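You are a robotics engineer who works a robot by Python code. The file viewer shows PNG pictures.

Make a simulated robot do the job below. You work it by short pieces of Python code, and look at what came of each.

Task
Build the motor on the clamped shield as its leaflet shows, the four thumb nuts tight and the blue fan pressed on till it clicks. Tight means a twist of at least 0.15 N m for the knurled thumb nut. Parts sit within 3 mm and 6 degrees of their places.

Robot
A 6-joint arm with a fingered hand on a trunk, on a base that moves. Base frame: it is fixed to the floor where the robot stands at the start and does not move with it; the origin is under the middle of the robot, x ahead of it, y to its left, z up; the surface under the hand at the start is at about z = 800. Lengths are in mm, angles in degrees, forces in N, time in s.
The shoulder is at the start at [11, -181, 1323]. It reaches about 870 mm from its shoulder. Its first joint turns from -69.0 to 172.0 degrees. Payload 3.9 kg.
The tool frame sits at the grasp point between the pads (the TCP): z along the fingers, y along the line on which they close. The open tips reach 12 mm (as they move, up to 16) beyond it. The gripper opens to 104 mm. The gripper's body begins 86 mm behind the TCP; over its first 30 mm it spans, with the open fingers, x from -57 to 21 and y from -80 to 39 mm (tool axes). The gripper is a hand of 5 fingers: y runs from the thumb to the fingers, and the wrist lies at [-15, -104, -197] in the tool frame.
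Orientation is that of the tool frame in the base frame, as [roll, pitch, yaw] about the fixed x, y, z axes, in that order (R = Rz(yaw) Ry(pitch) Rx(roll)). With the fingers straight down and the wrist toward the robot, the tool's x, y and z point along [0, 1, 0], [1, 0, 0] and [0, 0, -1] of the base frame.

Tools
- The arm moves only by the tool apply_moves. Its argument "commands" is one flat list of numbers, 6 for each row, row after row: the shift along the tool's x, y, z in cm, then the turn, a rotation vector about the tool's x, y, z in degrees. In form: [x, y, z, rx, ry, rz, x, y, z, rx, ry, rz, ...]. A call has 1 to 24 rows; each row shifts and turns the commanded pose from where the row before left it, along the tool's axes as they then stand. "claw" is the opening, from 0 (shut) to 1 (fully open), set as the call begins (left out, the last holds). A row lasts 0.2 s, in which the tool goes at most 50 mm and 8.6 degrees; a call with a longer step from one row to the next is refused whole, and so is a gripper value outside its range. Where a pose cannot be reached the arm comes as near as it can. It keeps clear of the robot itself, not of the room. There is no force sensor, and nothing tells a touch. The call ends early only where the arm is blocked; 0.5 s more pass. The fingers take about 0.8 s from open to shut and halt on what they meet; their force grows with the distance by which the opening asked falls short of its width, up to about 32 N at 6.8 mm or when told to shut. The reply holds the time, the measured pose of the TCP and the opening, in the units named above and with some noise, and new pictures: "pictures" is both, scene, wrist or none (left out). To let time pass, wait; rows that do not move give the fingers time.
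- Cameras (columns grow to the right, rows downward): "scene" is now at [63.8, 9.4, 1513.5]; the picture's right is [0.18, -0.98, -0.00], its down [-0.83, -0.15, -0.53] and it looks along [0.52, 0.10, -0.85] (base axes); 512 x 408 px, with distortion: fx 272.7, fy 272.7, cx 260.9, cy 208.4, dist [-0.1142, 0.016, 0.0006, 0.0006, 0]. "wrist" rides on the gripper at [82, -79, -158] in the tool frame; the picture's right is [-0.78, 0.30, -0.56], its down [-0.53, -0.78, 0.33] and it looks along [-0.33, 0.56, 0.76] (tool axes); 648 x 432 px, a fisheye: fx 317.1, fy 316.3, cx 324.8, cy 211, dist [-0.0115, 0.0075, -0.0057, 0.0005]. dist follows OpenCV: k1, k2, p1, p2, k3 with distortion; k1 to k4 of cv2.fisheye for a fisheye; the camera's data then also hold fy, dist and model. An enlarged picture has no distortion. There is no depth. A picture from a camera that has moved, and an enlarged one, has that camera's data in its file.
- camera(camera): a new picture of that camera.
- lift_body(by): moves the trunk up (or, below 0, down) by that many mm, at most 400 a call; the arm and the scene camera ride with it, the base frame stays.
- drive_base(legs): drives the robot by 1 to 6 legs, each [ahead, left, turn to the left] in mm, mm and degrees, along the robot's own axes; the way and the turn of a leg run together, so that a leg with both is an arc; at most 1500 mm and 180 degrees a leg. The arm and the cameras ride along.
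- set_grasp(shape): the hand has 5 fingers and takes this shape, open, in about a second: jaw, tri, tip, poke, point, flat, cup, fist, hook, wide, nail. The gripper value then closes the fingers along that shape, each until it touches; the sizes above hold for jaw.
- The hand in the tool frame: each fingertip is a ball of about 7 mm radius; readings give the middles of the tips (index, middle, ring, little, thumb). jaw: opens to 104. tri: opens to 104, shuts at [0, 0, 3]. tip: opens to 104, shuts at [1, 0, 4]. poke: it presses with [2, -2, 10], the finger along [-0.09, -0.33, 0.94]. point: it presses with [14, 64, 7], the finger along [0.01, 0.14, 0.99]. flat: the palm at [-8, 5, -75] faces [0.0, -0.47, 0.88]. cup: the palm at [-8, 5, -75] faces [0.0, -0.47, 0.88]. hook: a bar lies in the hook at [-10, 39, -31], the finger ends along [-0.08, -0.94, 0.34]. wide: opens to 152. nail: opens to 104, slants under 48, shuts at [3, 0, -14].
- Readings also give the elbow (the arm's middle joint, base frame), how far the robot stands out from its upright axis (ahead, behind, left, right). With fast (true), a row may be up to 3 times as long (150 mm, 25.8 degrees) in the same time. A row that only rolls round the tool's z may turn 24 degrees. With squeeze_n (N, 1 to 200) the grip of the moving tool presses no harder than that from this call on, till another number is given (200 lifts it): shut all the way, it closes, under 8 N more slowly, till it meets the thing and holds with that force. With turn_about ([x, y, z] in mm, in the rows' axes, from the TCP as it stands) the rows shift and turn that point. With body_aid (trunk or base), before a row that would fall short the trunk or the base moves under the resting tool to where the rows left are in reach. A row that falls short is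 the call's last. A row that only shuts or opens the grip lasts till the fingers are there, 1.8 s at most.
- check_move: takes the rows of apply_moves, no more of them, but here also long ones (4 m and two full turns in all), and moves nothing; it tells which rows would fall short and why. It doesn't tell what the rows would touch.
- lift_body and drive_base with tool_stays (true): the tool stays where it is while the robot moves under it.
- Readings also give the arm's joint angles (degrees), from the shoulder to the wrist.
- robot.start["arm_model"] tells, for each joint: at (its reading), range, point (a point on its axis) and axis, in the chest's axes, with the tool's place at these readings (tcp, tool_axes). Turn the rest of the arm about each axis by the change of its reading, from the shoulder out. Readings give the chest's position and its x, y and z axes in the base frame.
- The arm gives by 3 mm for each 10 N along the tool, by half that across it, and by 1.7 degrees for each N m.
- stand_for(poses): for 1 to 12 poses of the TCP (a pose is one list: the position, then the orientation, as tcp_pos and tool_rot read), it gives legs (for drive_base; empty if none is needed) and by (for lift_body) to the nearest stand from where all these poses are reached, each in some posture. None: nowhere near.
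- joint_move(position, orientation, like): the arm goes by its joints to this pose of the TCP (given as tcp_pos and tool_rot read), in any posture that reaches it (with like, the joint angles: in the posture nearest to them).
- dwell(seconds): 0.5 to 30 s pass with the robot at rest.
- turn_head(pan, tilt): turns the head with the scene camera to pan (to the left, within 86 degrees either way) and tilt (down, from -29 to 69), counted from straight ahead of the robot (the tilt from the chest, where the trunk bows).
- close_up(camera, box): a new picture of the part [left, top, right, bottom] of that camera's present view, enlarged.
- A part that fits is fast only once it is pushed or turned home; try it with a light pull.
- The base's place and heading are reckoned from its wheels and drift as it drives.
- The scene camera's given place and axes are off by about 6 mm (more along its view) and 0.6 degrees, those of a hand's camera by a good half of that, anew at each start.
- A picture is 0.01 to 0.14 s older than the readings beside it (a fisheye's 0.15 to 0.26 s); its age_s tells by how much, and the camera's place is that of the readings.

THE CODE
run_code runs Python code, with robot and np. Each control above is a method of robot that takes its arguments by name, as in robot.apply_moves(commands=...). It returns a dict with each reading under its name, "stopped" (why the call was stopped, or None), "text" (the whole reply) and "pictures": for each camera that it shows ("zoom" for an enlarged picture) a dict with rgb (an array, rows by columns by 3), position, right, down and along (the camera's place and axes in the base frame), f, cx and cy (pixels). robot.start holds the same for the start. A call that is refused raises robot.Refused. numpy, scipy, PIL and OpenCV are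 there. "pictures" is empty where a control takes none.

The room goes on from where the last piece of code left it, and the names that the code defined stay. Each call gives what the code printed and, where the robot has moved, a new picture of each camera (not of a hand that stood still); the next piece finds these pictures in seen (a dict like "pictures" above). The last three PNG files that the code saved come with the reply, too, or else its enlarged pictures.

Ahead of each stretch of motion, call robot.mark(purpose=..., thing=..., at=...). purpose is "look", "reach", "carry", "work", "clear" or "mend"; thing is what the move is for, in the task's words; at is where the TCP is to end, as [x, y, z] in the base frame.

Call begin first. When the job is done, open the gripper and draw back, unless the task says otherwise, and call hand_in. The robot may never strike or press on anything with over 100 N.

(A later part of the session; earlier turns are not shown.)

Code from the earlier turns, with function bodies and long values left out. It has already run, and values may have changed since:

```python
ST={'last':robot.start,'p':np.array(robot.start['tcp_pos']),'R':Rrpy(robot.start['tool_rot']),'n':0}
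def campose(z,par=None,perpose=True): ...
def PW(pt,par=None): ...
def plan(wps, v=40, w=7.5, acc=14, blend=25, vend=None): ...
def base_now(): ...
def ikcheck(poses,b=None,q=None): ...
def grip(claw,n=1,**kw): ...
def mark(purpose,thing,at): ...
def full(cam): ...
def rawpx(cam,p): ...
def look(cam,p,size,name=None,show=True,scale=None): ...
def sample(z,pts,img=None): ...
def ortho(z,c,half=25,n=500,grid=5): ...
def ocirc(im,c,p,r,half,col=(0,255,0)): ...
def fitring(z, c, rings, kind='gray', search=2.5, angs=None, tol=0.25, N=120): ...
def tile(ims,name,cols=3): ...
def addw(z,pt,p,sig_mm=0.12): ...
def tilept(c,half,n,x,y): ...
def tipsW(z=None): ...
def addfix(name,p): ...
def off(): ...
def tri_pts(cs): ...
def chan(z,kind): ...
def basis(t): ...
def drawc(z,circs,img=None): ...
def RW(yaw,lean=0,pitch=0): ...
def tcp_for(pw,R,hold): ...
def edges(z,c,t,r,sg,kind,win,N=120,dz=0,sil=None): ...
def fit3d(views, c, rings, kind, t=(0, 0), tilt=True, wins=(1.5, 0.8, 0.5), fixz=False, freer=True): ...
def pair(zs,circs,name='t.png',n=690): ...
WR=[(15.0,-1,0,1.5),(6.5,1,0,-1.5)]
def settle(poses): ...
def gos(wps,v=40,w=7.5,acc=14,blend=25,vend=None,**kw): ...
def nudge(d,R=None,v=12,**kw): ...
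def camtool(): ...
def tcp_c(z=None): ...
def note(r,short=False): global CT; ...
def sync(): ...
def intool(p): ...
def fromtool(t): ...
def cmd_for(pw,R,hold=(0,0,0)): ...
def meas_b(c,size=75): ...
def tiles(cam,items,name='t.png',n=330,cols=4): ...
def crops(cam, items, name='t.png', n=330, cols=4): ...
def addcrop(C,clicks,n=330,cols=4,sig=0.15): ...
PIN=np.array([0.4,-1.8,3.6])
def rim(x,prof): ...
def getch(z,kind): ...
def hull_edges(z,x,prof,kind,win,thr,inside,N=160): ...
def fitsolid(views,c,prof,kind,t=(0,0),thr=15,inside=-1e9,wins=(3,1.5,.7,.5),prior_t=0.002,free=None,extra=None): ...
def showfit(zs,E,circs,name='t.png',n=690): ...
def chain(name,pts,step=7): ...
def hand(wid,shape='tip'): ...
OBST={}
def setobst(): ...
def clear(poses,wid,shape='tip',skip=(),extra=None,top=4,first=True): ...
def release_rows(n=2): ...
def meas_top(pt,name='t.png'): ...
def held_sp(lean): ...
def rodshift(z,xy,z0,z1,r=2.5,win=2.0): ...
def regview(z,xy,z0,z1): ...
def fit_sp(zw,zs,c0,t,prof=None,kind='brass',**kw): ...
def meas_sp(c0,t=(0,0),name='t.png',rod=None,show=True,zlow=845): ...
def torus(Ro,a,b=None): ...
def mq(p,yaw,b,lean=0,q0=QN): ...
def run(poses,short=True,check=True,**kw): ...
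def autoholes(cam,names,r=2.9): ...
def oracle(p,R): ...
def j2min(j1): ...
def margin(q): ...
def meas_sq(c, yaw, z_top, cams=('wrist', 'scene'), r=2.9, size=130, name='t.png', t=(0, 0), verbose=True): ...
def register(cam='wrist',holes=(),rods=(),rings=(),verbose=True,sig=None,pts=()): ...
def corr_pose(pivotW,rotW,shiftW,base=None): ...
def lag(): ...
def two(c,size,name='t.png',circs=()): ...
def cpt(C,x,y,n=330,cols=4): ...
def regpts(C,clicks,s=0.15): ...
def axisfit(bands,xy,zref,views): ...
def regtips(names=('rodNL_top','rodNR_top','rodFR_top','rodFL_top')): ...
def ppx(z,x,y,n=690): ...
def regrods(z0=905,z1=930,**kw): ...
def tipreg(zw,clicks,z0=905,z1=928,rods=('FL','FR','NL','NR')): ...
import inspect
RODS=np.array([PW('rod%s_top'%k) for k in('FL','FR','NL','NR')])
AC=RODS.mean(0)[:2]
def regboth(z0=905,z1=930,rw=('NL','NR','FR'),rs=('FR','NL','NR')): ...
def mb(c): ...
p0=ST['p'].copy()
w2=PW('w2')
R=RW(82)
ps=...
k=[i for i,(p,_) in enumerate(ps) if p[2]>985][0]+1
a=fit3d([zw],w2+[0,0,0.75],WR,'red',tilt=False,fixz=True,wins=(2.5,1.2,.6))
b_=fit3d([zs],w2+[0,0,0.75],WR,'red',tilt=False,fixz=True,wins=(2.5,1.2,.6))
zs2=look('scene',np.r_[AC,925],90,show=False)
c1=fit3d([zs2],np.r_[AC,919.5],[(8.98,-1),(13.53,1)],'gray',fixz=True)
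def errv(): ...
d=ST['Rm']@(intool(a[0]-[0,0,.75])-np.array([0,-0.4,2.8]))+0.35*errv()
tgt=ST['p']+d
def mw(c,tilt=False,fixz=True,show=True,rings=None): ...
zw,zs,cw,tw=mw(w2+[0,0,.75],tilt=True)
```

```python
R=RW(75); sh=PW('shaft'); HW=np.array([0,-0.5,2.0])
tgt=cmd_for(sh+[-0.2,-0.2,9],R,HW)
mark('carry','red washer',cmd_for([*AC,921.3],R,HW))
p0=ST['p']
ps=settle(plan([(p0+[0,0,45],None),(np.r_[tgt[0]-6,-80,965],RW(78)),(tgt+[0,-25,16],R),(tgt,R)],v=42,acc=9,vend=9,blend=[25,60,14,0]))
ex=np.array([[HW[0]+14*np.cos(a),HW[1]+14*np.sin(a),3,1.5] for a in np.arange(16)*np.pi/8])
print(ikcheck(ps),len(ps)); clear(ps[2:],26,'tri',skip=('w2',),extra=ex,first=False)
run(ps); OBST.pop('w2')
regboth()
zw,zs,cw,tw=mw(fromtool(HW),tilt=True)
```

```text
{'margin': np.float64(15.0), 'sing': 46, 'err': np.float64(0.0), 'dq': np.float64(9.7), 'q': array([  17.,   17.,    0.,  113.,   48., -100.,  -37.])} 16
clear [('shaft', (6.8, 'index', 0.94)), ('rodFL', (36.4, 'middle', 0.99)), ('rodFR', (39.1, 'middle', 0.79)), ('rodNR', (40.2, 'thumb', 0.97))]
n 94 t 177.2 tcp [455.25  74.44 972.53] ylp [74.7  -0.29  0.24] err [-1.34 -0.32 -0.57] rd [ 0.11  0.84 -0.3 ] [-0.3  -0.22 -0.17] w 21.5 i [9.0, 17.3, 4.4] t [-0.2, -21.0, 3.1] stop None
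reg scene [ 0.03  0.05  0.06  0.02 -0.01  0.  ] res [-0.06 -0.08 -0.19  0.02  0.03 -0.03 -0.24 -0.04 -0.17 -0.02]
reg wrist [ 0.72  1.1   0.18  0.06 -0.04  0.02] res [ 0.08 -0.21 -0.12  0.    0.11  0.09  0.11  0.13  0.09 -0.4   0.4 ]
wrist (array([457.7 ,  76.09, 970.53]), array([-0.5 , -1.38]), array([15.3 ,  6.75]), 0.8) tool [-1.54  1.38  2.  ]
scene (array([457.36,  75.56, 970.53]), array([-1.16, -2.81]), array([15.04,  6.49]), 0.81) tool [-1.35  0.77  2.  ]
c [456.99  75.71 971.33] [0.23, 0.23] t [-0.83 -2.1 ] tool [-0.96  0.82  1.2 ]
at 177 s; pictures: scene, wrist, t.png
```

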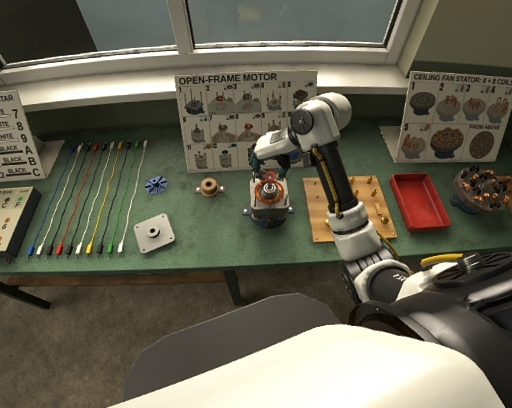

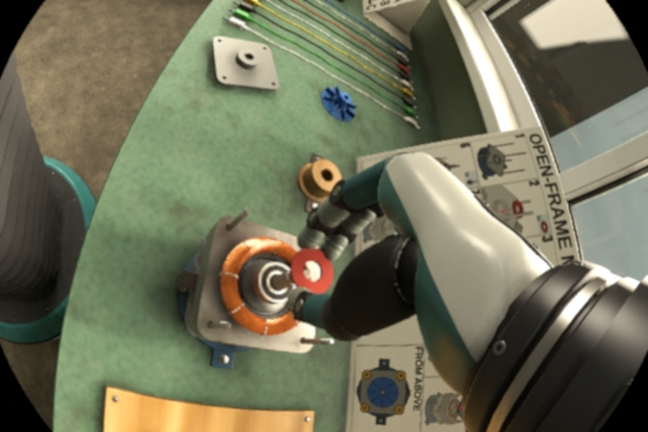

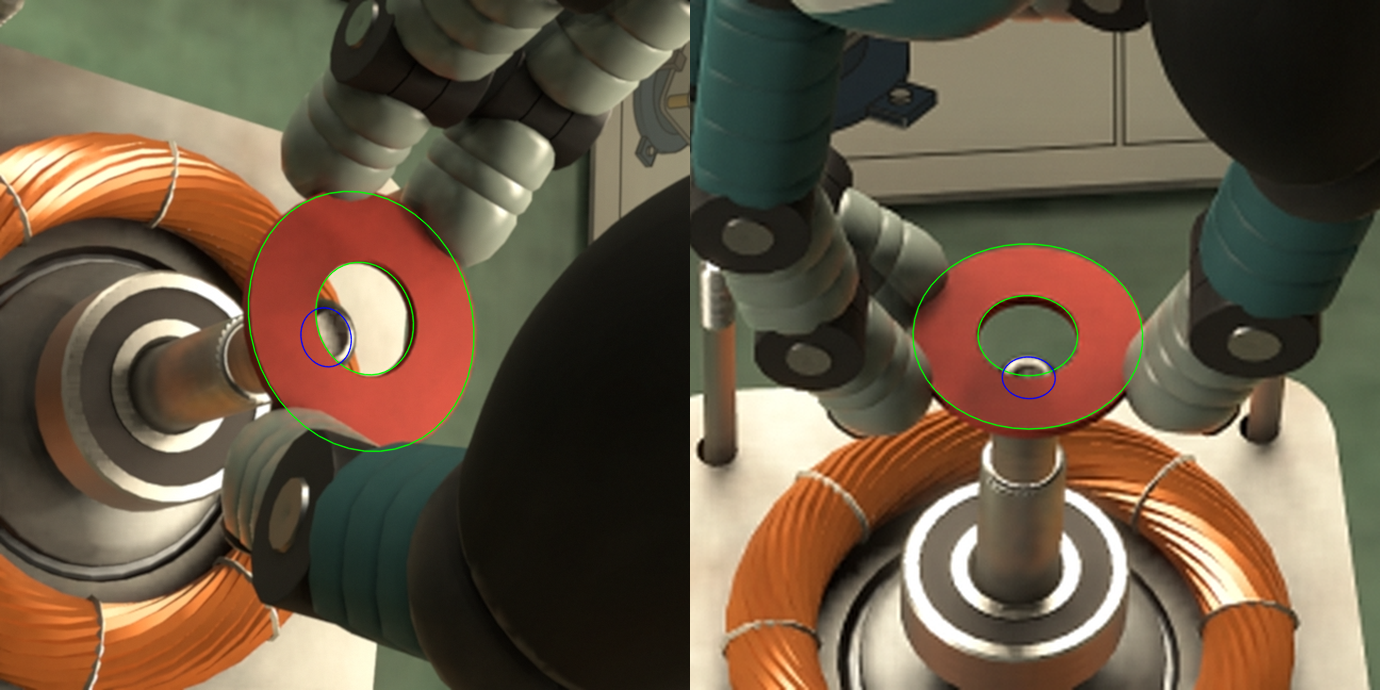

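```python
p,R=corr_pose(cw,[0.4,1.0,0],[0.1,-0.55,0])
run(settle(plan([(p+[0,0,-5],R),(p+[0,0,-45],R)],v=10,acc=5,vend=4,blend=[2,0])))
regboth()
zw,zs,cw,tw=mw(fromtool([0,0,1.5]),tilt=True)
```

```text
n 95 t 178.9 tcp [457.61  75.47 926.55] ylp [74.7   0.76 -0.27] err [ 0.9   1.27 -1.57] rd [-0.01  1.29 -1.02] [ 0.06 -0.34 -0.17] w 21.5 i [9.0, 17.3, 4.4] t [-0.2, -21.0, 3.1] stop None
reg scene [ 0.04  0.1   0.05  0.02 -0.02  0.  ] res [-0.07 -0.06 -0.15 -0.09  0.16 -0.01 -0.26 -0.01  0.05 -0.16]
reg wrist [-1.05  0.06  0.26  0.02  0.07  0.08] res [-0.14  0.07 -0.17 -0.07 -0.    0.01  0.06 -0.24 -0.15  0.25 -0.21]
wrist (array([458.01,  75.85, 925.05]), array([-0.28,  0.11]), array([15.56,  6.36]), 0.48) tool [ 0.07 -0.4   1.5 ]
scene (array([457.92,  75.68, 925.05]), array([-0.81, -1.15]), array([15.53,  6.09]), 0.43) tool [ 0.11 -0.59  1.5 ]
c [457.77  75.72 925.35] [0.06, 0.06] t [-0.55 -0.52] tool [ 0.27 -0.59  1.2 ]
at 179 s; pictures: scene, wrist, t.png
```

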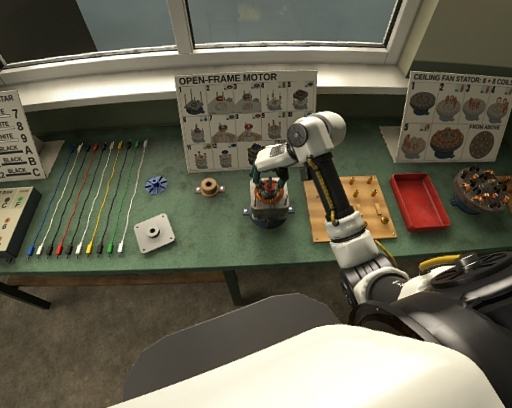

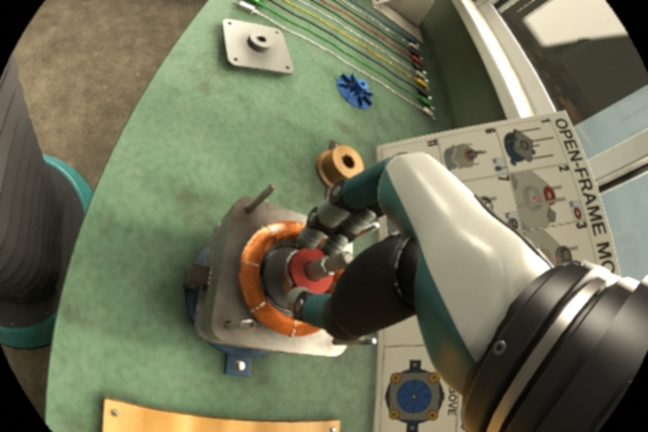

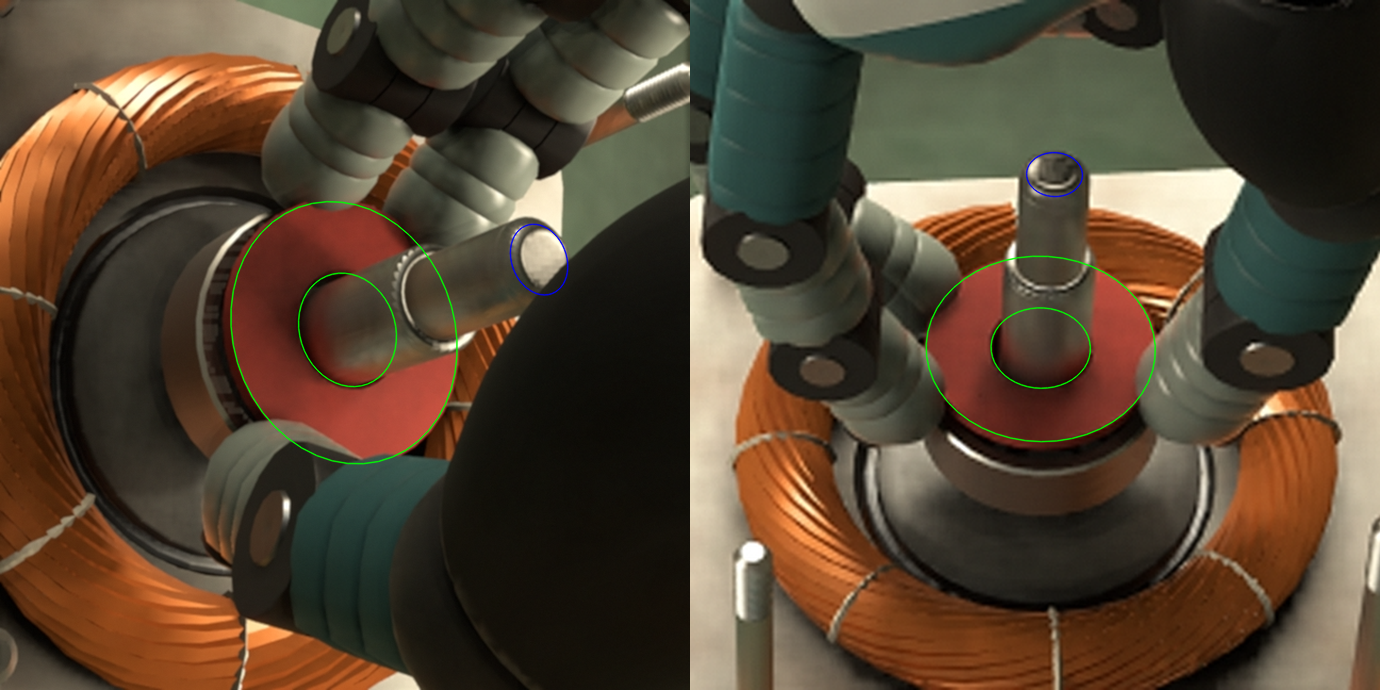

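```python
p0=ST['p'].copy(); e=p0+[4,-40,68]; mark('clear','red washer',e)
grip(0.34)
ps=plan([(p0+[0,0,66],None),(e,RW(68,4))],v=30,acc=12,vend=14,blend=[14,0]); print(ikcheck(ps)); clear(ps,35,'tri',skip=('brgU',),first=False)
run(ps)
note(robot.set_grasp(shape='tip'))
import types
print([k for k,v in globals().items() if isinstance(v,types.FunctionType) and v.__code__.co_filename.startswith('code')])
regboth()
zw,zs,cw,tw=mw(np.r_[AC,921],tilt=True)
```

```text
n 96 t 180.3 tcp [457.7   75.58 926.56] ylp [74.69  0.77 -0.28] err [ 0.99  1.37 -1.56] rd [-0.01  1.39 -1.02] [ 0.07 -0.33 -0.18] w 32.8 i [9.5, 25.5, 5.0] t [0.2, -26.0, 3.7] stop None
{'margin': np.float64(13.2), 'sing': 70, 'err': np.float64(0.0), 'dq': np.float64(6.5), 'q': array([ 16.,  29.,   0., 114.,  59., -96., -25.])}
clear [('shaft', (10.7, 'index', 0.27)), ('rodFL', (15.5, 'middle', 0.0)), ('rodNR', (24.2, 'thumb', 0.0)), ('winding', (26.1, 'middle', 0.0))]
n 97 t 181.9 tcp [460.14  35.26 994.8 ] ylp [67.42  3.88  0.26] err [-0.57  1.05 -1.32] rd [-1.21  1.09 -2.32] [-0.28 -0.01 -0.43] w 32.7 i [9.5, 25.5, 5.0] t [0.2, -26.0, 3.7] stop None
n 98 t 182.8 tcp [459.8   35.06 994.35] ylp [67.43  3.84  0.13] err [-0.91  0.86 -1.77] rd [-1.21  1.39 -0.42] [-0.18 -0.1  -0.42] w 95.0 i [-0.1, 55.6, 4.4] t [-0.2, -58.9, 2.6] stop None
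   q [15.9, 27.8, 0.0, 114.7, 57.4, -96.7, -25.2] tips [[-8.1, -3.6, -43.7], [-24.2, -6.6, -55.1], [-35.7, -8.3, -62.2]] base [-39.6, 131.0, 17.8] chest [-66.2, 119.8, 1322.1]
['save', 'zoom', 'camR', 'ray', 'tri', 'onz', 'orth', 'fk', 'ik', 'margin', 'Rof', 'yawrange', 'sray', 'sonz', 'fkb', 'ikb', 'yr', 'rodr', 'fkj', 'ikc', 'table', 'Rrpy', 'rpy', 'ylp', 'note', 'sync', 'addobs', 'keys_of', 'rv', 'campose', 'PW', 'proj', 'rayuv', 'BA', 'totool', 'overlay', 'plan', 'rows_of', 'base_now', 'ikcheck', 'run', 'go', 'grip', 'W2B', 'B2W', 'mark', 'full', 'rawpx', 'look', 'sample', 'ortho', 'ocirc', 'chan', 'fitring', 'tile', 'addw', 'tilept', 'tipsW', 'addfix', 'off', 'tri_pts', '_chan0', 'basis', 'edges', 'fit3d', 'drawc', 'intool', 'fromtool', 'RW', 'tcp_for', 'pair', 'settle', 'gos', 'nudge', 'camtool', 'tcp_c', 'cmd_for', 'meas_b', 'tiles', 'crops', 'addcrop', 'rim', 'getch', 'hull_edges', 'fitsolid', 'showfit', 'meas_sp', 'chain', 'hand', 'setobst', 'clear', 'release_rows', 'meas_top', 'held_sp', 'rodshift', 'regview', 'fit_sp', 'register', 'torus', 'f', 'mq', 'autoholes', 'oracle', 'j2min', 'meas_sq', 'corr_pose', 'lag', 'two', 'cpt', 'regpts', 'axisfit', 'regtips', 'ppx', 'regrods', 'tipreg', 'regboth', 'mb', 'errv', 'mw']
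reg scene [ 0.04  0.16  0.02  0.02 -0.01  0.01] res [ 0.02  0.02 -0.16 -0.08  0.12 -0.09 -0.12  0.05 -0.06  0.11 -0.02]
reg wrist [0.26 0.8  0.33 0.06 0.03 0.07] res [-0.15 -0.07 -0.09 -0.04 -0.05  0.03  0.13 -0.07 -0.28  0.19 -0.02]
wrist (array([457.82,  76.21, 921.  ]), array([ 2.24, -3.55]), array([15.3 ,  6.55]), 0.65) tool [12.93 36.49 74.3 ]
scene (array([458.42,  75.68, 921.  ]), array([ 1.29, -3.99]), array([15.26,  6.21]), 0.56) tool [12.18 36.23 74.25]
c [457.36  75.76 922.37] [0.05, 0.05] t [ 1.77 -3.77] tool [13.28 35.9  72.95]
at 183 s; pictures: scene, wrist, t.png
```

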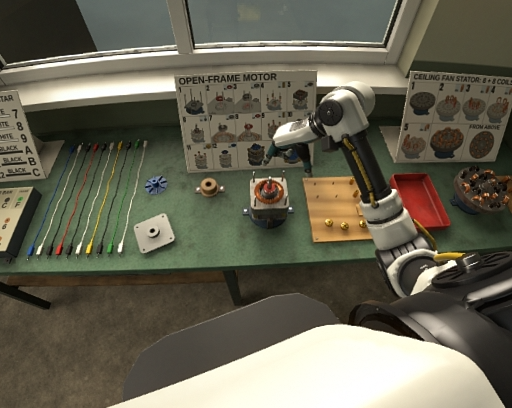

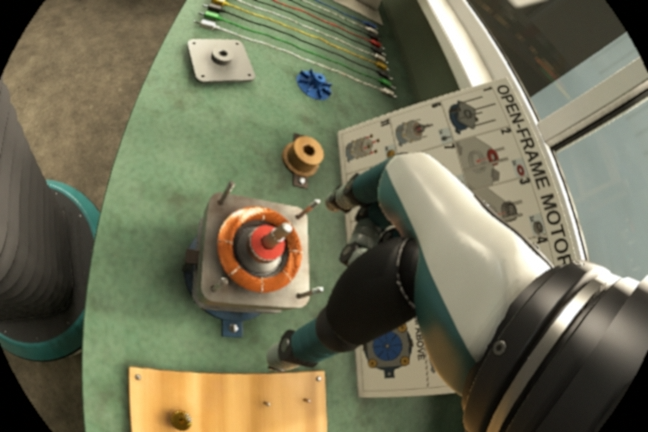

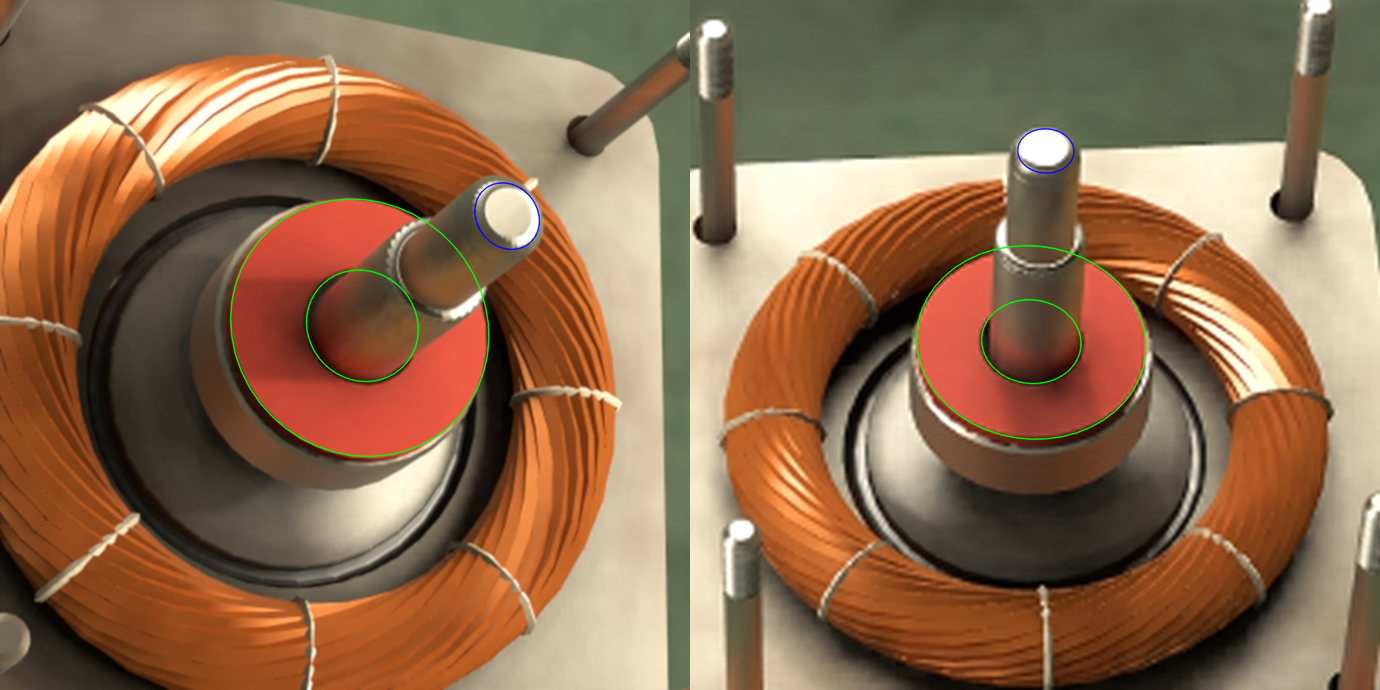

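```python
c=np.r_[AC,920]
zw=look('wrist',c,48,show=False);zs=look('scene',c,70,show=False); pair([zw,zs],[])
for z in (zw,zs):
    print(fit3d([z],np.r_[AC,921],WR[:1],'red',tilt=True,fixz=True,wins=(2,1,.5)))
print(fit3d([zw,zs],np.r_[AC,921],WR[:1],'red',tilt=True,wins=(2,1,.5)))
print(fit3d([zw,zs],np.r_[AC,921],WR[:1],'red',tilt=False,wins=(2,1,.5)))
```

```text
(array([457.74,  76.23, 921.  ]), array([ 2.08, -3.17]), array([15.28]), 0.86)
(array([458.32,  75.61, 921.  ]), array([ 1.27, -4.51]), array([15.18]), 0.64)
(array([457.21,  75.74, 922.43]), array([ 1.86, -3.79]), array([15.18]), 0.74)
(array([457.29,  75.7 , 922.44]), array([ 0.  , -0.02]), array([15.4]), 0.47)
at 183 s; pictures: t.png
```

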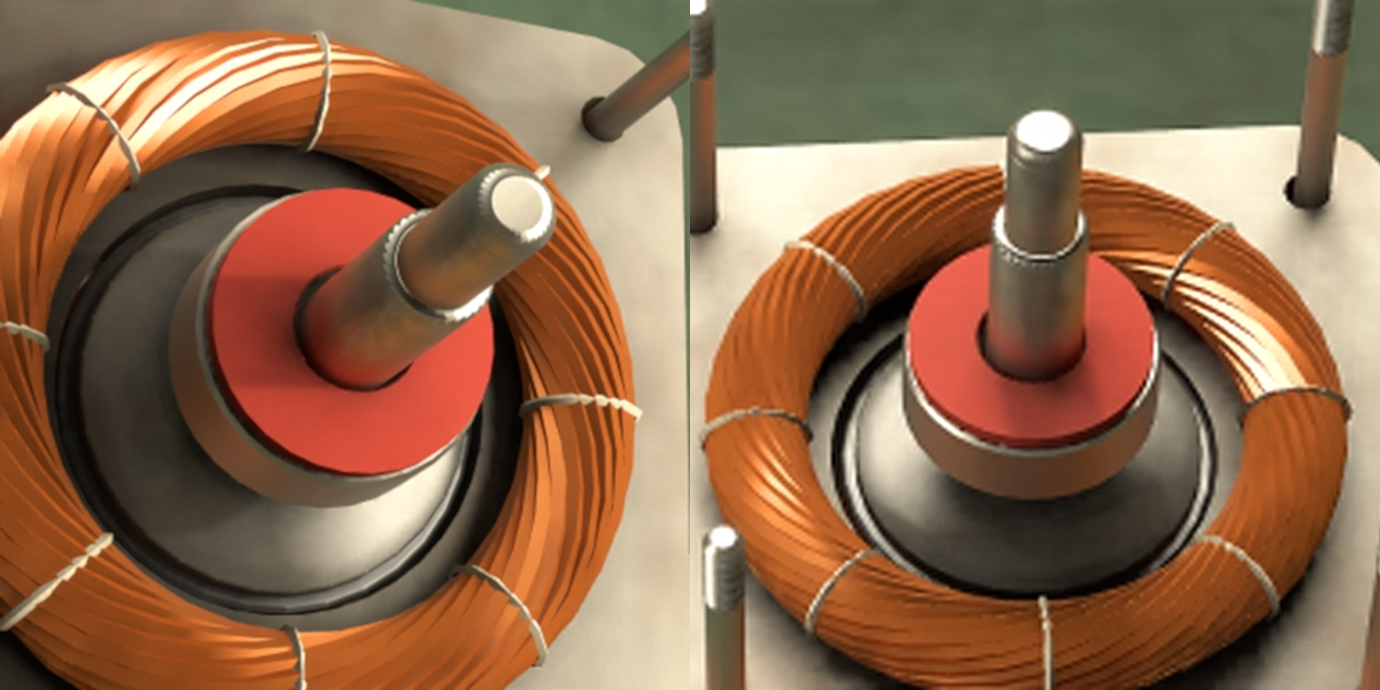

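```python
import io,contextlib
def quiet(f,*a,**k):
    with contextlib.redirect_stdout(io.StringIO()) as s: r=f(*a,**k)
    return r,s.getvalue()
b=base_now(); print(b)
for k,rod in zip(('FL','FR','NL','NR'),RODS):
    print(k)
    for lean in (8,14,20):
        row=[]
        for yw in (-15,0,15,30,45,60,75,90):
            R=RW(yw,lean); lo=cmd_for([rod[0],rod[1],917],R,PIN); hi=lo+[0,0,50]
            c,s=quiet(clear,[(hi,R),(lo,R)],24,'tip',skip=('rod'+k,),first=False,top=1)
            c2,_=quiet(clear,[(hi,R),(lo,R)],24,'tip',skip=[o for o in OBST if o!='rod'+k]+['leaflet'],first=False,top=1)
            m=min(mq(lo,yw,b,lean),mq(hi,yw,b,lean)); row.append('%3d:%4.0f/%2.0f m%3d'%(yw,c,c2,m))
        print('  ',lean,' |'.join(row))
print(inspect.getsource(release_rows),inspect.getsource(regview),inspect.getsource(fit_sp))
```

```text
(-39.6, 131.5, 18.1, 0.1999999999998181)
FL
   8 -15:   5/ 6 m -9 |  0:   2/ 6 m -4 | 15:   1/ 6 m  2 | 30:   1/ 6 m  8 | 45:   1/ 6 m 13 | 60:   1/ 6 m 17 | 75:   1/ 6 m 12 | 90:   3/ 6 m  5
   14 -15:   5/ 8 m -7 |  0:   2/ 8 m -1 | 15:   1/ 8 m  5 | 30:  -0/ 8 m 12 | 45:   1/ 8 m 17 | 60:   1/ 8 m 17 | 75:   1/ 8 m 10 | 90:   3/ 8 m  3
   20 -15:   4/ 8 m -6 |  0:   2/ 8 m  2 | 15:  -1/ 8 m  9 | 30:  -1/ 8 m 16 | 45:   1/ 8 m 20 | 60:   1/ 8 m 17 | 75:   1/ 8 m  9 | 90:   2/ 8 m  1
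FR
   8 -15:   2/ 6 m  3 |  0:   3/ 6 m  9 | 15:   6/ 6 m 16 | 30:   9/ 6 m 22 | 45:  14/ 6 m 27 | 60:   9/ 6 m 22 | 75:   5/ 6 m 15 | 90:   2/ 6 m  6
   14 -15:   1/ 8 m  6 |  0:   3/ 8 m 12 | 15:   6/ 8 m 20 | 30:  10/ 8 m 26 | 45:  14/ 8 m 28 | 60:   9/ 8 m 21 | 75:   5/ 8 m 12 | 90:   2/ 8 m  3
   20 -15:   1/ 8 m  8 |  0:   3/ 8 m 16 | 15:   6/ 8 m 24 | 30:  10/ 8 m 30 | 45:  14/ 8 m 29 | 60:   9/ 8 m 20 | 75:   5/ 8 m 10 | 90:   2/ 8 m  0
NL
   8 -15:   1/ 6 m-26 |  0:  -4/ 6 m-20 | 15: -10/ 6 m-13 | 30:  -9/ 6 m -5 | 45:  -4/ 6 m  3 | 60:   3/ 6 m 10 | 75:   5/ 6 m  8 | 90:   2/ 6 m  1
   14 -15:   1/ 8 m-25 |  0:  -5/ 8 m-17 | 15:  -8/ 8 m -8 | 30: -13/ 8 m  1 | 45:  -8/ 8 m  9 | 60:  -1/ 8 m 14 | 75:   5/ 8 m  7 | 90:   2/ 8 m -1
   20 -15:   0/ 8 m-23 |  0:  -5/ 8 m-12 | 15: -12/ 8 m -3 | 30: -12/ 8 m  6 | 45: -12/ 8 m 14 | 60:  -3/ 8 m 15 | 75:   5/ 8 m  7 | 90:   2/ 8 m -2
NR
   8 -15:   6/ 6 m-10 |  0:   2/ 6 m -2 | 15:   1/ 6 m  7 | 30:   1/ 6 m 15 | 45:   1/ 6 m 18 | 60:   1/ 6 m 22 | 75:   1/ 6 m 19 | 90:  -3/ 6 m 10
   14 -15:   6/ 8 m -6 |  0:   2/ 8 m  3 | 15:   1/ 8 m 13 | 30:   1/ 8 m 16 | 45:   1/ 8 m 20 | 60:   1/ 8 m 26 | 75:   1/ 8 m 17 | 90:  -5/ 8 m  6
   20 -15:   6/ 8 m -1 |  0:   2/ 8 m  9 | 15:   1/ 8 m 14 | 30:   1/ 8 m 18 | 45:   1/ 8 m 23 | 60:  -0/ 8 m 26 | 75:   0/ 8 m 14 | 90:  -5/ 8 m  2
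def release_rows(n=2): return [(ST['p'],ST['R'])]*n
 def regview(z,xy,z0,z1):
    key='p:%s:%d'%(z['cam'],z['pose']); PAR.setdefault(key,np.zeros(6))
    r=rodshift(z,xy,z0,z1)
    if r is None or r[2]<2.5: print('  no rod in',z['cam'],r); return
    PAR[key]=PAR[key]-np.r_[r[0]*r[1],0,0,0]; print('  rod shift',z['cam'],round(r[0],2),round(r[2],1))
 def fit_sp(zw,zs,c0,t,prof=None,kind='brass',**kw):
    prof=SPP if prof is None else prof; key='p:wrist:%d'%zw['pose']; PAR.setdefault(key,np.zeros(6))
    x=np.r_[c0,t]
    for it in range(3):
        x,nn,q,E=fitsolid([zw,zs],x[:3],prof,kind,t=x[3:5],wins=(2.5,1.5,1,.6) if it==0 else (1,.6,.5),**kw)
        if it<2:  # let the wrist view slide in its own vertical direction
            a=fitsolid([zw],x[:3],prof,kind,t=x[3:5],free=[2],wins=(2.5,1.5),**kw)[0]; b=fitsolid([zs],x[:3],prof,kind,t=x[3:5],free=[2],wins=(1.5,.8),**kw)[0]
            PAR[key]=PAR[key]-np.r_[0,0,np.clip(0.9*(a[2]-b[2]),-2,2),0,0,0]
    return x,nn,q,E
at 183 s; pictures: none, as the robot has not moved
```

```python
LEAN=10
def to_spacer(name,yaw,pre,claw=0.26):
    sp=PW(name); R=RW(yaw,LEAN); tgt=cmd_for(sp-[0,0,7],R,PIN)
    ps=settle(plan(pre+[(tgt+[0,0,45],R),(tgt,R)],v=44,acc=12,vend=7,blend=[14]*(len(pre)-1)+[60]*(len(pre)>0)+[24,0]))
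    c=ikcheck(ps); print(c,len(ps)); return sp,tgt,ps
sp,tgt,ps=to_spacer('sp7',42,[(cmd_for([480,-110,975],RW(55,8)),RW(55,8))])
clear(ps[:4],95,'tip'); clear(ps[3:],27,'tip',first=False)
mark('reach','spacer',tgt); run(ps,claw=0.26)
c=meas_top('sp7'); print(intool(c-[0,0,7])-PIN)
```

```text
{'margin': np.float64(21.7), 'sing': 51, 'err': np.float64(0.0), 'dq': np.float64(8.6), 'q': array([  4.,  50.,   0.,  74.,  82., -60., -43.])} 14
clear [('shaft', (27.9, 'index', 0.05)), ('rodFR', (38.2, 'index', 0.5)), ('rodFL', (56.0, 'index', 0.0)), ('brgU', (63.7, 'index', 0.15))]
clear [('sp7', (5.7, 'thumb', 0.9)), ('board', (11.1, 'index', 0.97)), ('sp3', (15.7, 'ring', 0.95)), ('sp8', (26.6, 'thumb', 0.97))]
n 99 t 186.0 tcp [ 491.13 -199.73  833.46] ylp [41.37  9.93 -0.06] err [-2.56  0.35 -0.37] rd [-1.59  0.68 -1.23] [-0.02 -0.09 -0.51] w 25.5 i [0.2, 20.4, 3.9] t [0.3, -21.6, 2.5] stop None
(array([ 492.46, -200.07,  837.15]), array([-0.,  0.]), array([6.04, 3.7 ]), 0.74) [-0.63 -0.36  0.  ] pinch off [ 2.12 -0.72  7.17]
[-1.89  1.11 -0.5 ]
at 186 s; pictures: scene, wrist, t.png
```

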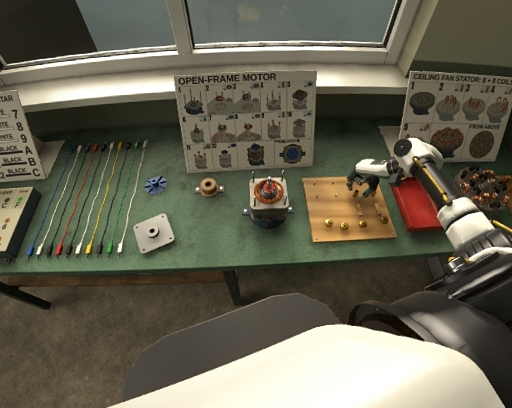

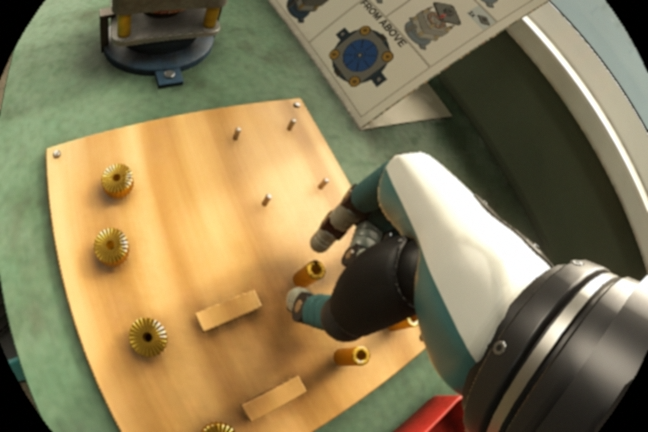

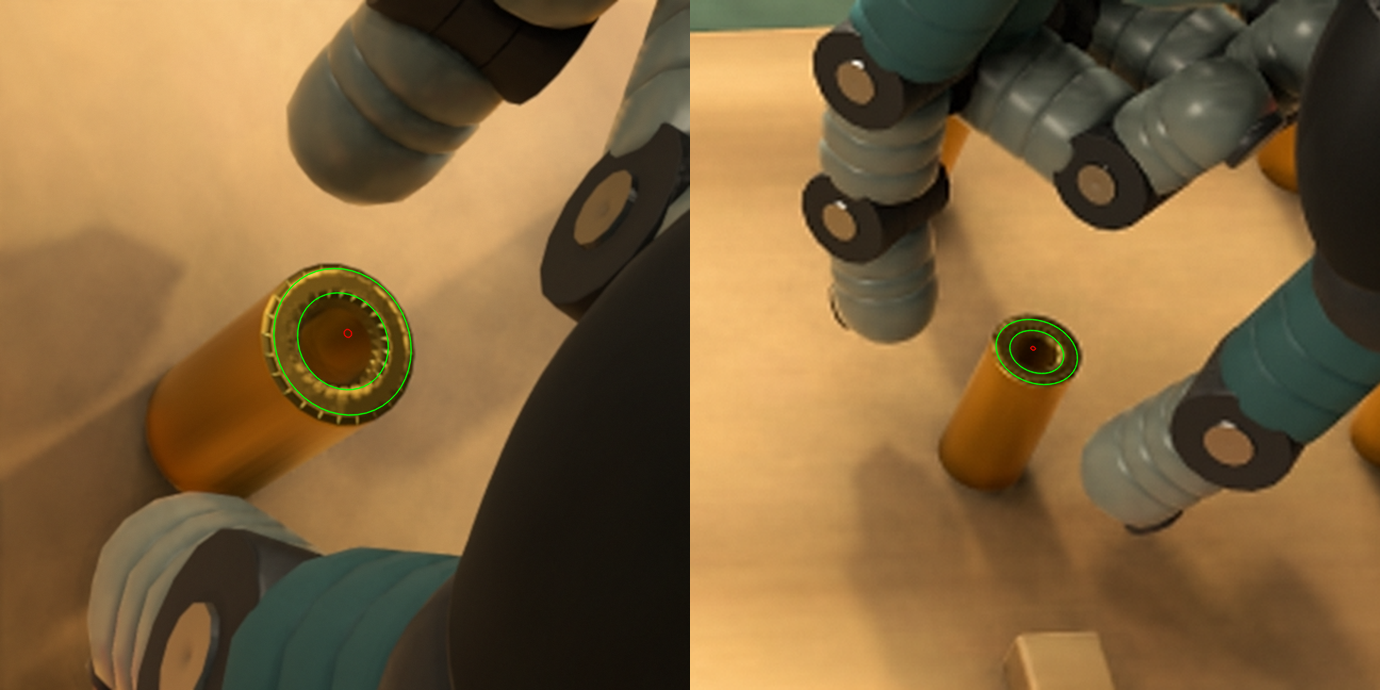

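```python
def close_sp(c,thr=0.9):
    d=ST['Rm']@(intool(c-[0,0,7])-PIN); d[2]=0
    if abs((ST['Rm'].T@d)[0])>thr: run([(ST['p']+d*0.9,ST['R'])],check=False,claw=0.2)
    grip(0,squeeze_n=6)
def carry_sp(name,k,yaw,via):
    rod=PW('rod%s_top'%k); R=RW(yaw,LEAN); tgt=cmd_for(rod+[0,0,27],R,PIN); p0=ST['p']
    ps=settle(plan([(p0+[0,0,48],None)]+via+[(tgt,R)],v=44,acc=9,vend=9,blend=[22]+[55]+[20]*(len(via)-1)+[0]))
    print(ikcheck(ps),len(ps)); clear(ps[2:],12,'tip',skip=(name,),extra=held_sp(LEAN),first=False)
    return rod,R,ps
close_sp(c)
mark('carry','spacer',cmd_for(PW('rodNL_top')-[0,0,23],RW(72,LEAN),PIN))
rod,R,ps=carry_sp('sp7','NL',72,[(cmd_for([440,-70,975],RW(60,LEAN)),RW(60,LEAN)),(cmd_for([420,85,984],RW(70,LEAN)),RW(70,LEAN))])
```

```text
n 100 t 186.7 tcp [ 493.83 -200.12  833.33] ylp [41.3   9.97 -0.14] err [-1.76  0.61 -0.5 ] rd [-1.39 -0.07  0.47] [ 0.07 -0.12 -0.59] w 23.2 i [0.3, 13.5, 2.0] t [0.9, -15.3, 1.8] stop None
n 101 t 188.6 tcp [ 493.96 -200.63  833.59] ylp [41.29  9.96 -0.09] err [-1.63  0.1  -0.23] rd [-1.29 -0.57  0.47] [ 0.03 -0.1  -0.59] w 12.9 i [0.9, 11.7, 2.9] t [-0.2, -12.0, 3.6] stop None
{'margin': np.float64(9.2), 'sing': 47, 'err': np.float64(0.0), 'dq': np.float64(11.3), 'q': array([  16.,   10.,    0.,  114.,   47., -106.,  -28.])} 16
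clear [('rodNL', (8.0, 'held', 0.97)), ('rodNR', (19.5, 'held', 0.75)), ('shaft', (23.2, 'index', 0.81)), ('winding', (41.8, 'held', 0.99))]
at 189 s; pictures: scene, wrist
```

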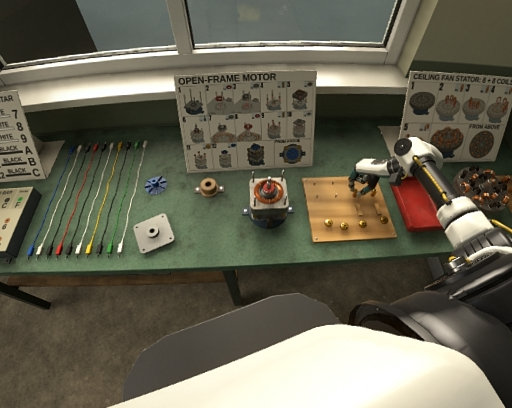

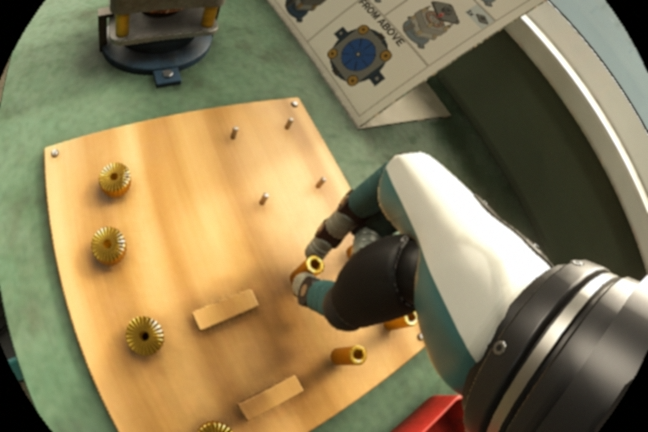

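```python
run(ps); OBST.pop('sp7')
def meas_held(rod):
    regboth(903,925)
    x,bot=meas_sp(fromtool(PIN)+[0,0,7],rod=rod,zlow=902); return x,bot
x,bot=meas_held(rod)
```

```text
n 102 t 191.9 tcp [418.79 116.35 967.97] ylp [71.75 10.05  0.31] err [ 0.33  0.45 -2.34] rd [ 0.34 -0.31 -1.52] [-0.28  0.14 -0.06] w 12.9 i [0.9, 11.7, 2.9] t [-0.6, -11.0, 2.5] stop None
reg scene [ 0.12  0.18 -0.01  0.02 -0.01  0.01] res [ 0.04  0.02 -0.02 -0.13  0.05  0.06 -0.09  0.1  -0.09 -0.39  0.67]
reg wrist [-0.22 -0.24  0.69  0.05 -0.04 -0.31] res [ 0.08  0.02  0.03 -0.05  0.07  0.06  0.16 -0.12  0.17 -0.22  0.03]
  rod shift wrist -0.4 22.7
  rod shift scene -0.05 13.2
top [418.59 118.26 971.68  -2.14   0.1 ] [104, 108] 0.7 bottom [418.54 117.27 945.3 ] tool [ 1.69  0.96 -3.47] off [0.91 2.12 5.66] wrist corr [ 0.03 -0.55  0.76]
at 192 s; pictures: scene, wrist, t.png
```

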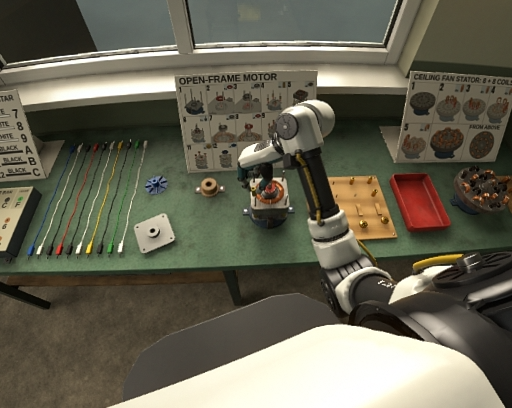

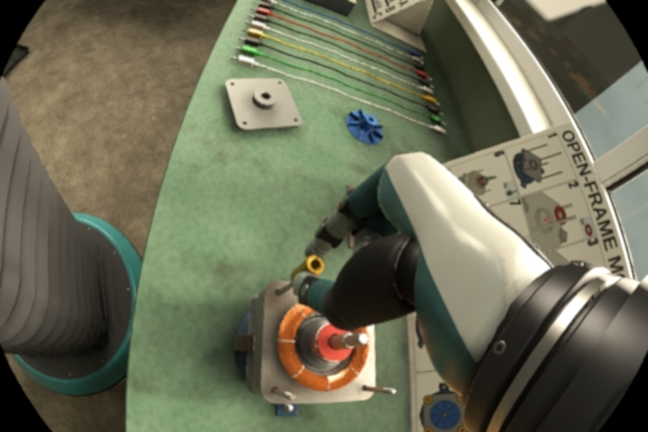

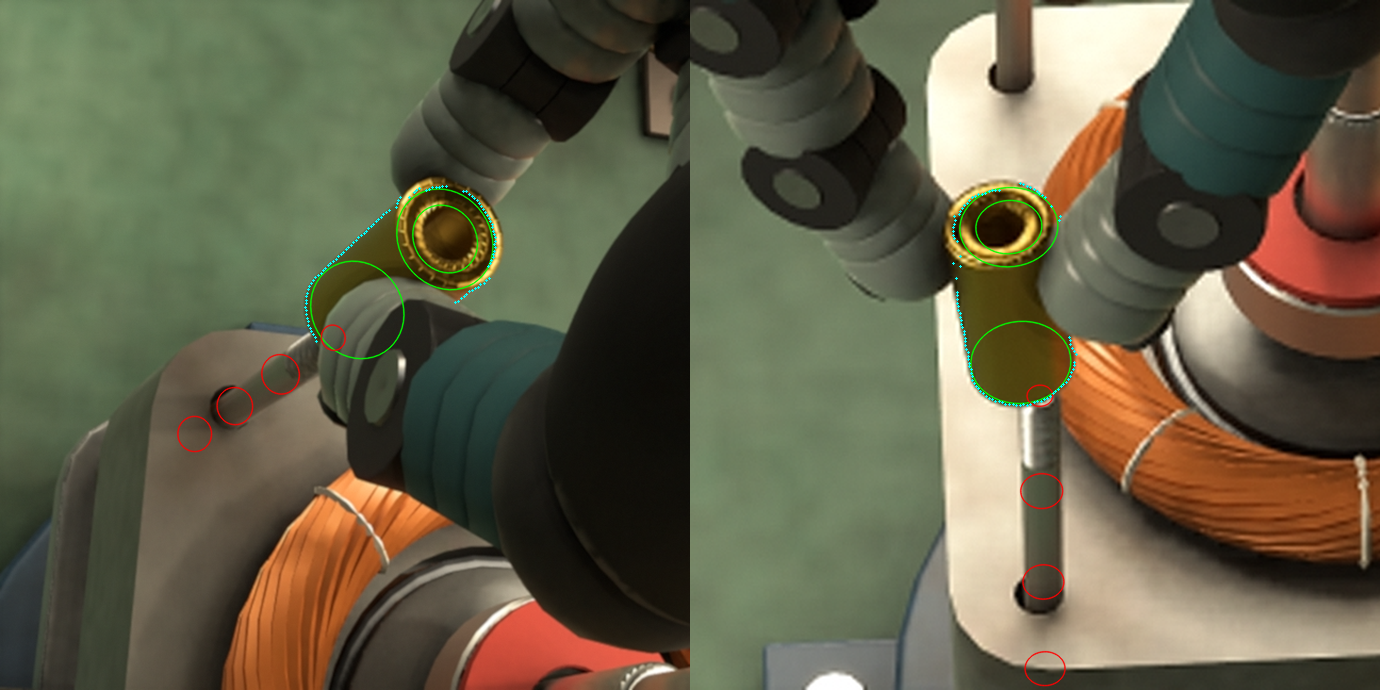

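```python
def start_sp(x,bot,rod,rot=None,extra=(0,0),depth=9):
    rot=-x[3:5] if rot is None else rot
    p,R=corr_pose(bot,[rot[0],rot[1],0],[rod[0]-bot[0]+extra[0],rod[1]-bot[1]+extra[1],0]); h=bot[2]-rod[2]
    run(settle(plan([(p+[0,0,-min(2,h-3)],R),(p+[0,0,-h-depth],R)],v=6,acc=4,vend=3,blend=[1,0])))
start_sp(x,bot,rod,rot=(3.0,0))
x,bot=meas_held(rod)
```

```text
n 103 t 193.2 tcp [417.98 113.04 952.46] ylp [72.18 10.95 -2.69] err [ 0.43  0.44 -3.15] rd [ 1.25  0.7  -2.22] [-0.19  0.1  -0.17] w 12.9 i [0.9, 11.7, 2.9] t [1.2, -11.2, 2.6] stop None
reg scene [ 0.15  0.16 -0.01  0.02 -0.01  0.01] res [ 0.03 -0.02  0.01  0.02  0.1  -0.03 -0.15  0.06 -0.09 -0.37  0.63]
reg wrist [ 0.73  1.01  1.37  0.13 -0.03  0.07] res [-0.12 -0.16  0.12 -0.15 -0.1   0.13  0.26 -0.04 -0.06 -0.23  0.28]
  no rod in wrist None
  rod shift scene 0.05 139.4
top [416.61 115.83 958.41  -0.41  -2.03] [84, 117] 0.68 bottom [417.54 115.64 932.03] tool [ 3.53  1.71 -5.3 ] off [-0.09  0.48 -7.61] wrist corr [ 0.73  1.01 -0.35]
at 193 s; pictures: scene, wrist, t.png
```

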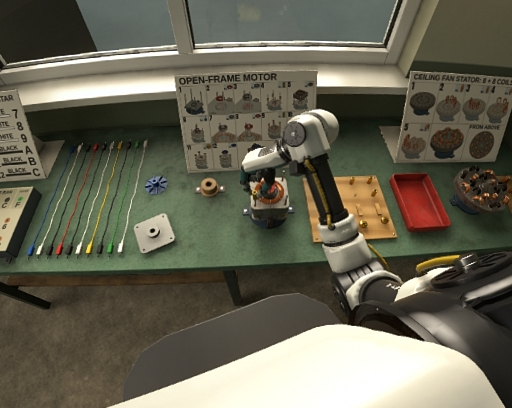

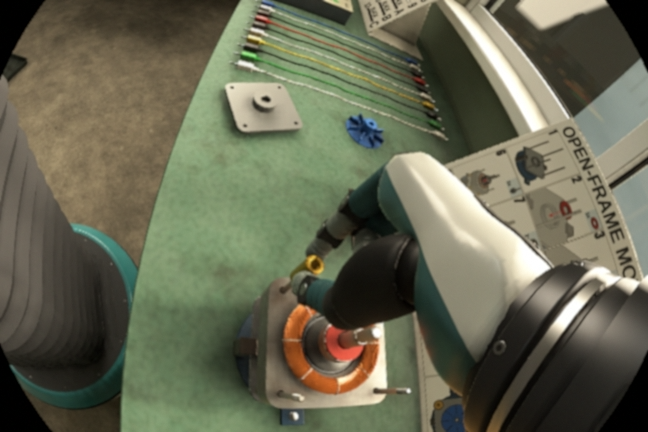

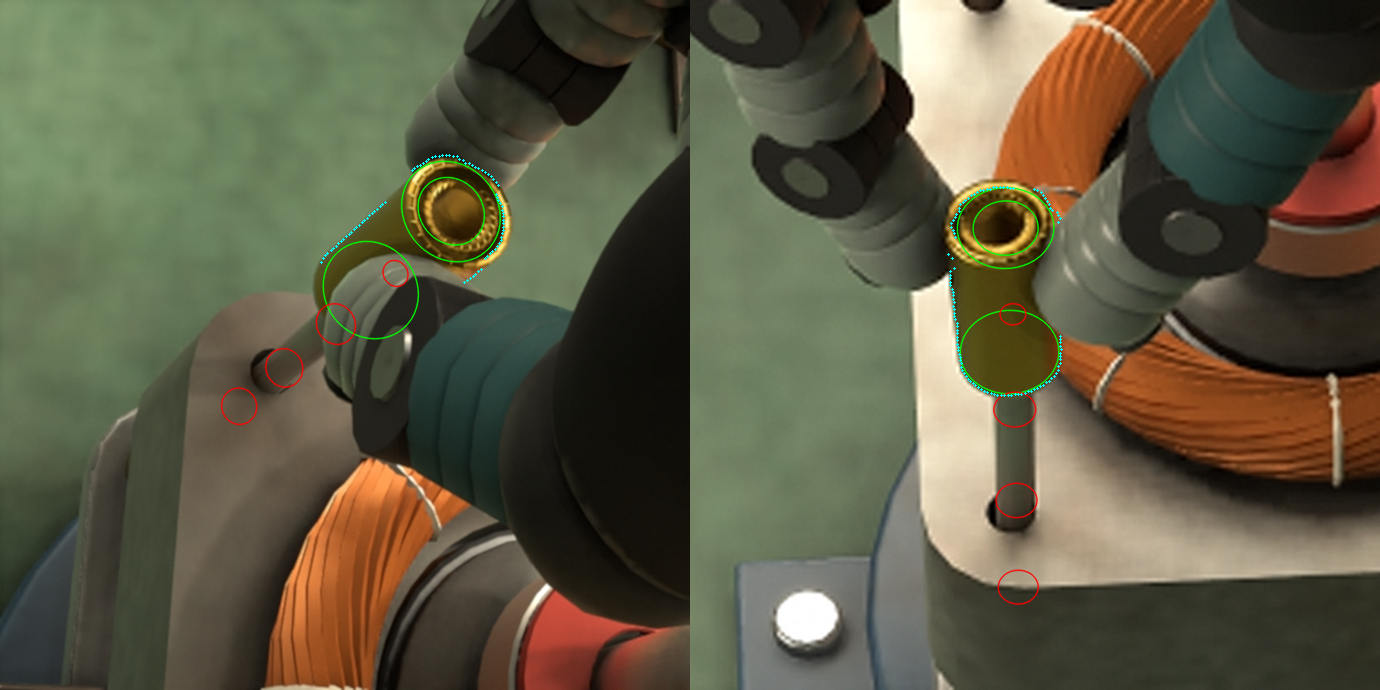

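```python
def down_sp(k,bot,d=(0,0),claw=0.21,gap=1.0):
    p=ST['p']+[d[0],d[1],897.2+gap-bot[2]]; ps=plan([(p,None)],v=12,acc=8,vend=4)
    clear(ps,22,'tip',skip=('rod'+k,),first=False); run(ps)
    mark('clear','spacer',p+[0,0,65]); grip(claw); OBST['spU'+k]=(*PW('rod%s_top'%k)[:2],6,923.3); return p
p=down_sp('NL',np.array([0,0,931.]),d=(0.2,-0.6))
zs=look('scene',np.r_[PW('rodNL_top')[:2],915],80,show=False); pair([zs],[(np.r_[PW('rodNL_top')[:2],923.3],6),(np.r_[PW('rodNL_top')[:2],897.2],6)],'u.png')
BB=np.array([-1.6,0.4,-0.2])
def to_spacer(name,yaw,pre):
    sp=PW(name); R=RW(yaw,LEAN); tgt=cmd_for(sp-[0,0,7],R,PIN)-BB
    ps=settle(plan(pre+[(tgt+[0,0,45],R),(tgt,R)],v=44,acc=12,vend=7,blend=[16]*(len(pre)-1)+[60]+[24,0]))
    c=ikcheck(ps); print(c,len(ps)); clear(ps,25,'tip',first=False); return sp,tgt,ps
sp,tgt,ps=to_spacer('sp3',28,[(p+[0,0,68],None),(cmd_for([490,-70,990],RW(48,LEAN)),RW(48,LEAN))])
```

```text
clear [('shaft', (4.7, 'little', 0.75)), ('winding', (6.1, 'thumb', 0.75)), ('stack', (14.0, 'thumb', 0.75)), ('rodFL', (21.9, 'little', 0.75))]
n 104 t 194.6 tcp [418.64 112.37 921.21] ylp [72.23 10.96 -2.71] err [ 0.88  0.36 -1.61] rd [1.05 1.1  0.18] [-0.17  0.09 -0.13] w 12.9 i [0.9, 11.7, 2.9] t [-0.1, -11.4, 3.0] stop None
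n 105 t 195.9 tcp [418.86 112.68 921.62] ylp [72.25 10.92 -2.75] err [ 1.1   0.68 -1.19] rd [1.25 1.4  0.58] [-0.14  0.05 -0.12] w 19.0 i [0.5, 18.2, 4.1] t [0.5, -18.7, 3.1] stop None
{'margin': np.float64(12.1), 'sing': 58, 'err': np.float64(0.0), 'dq': np.float64(9.0), 'q': array([ 12.,  44.,   0.,  67.,  70., -57., -31.])} 18
clear [('sp3', (3.2, 'thumb', 0.99)), ('rodNL', (8.0, 'index', 0.0)), ('spUNL', (10.7, 'index', 0.0)), ('board', (11.3, 'index', 0.99))]
at 196 s; pictures: scene, wrist, u.png
```

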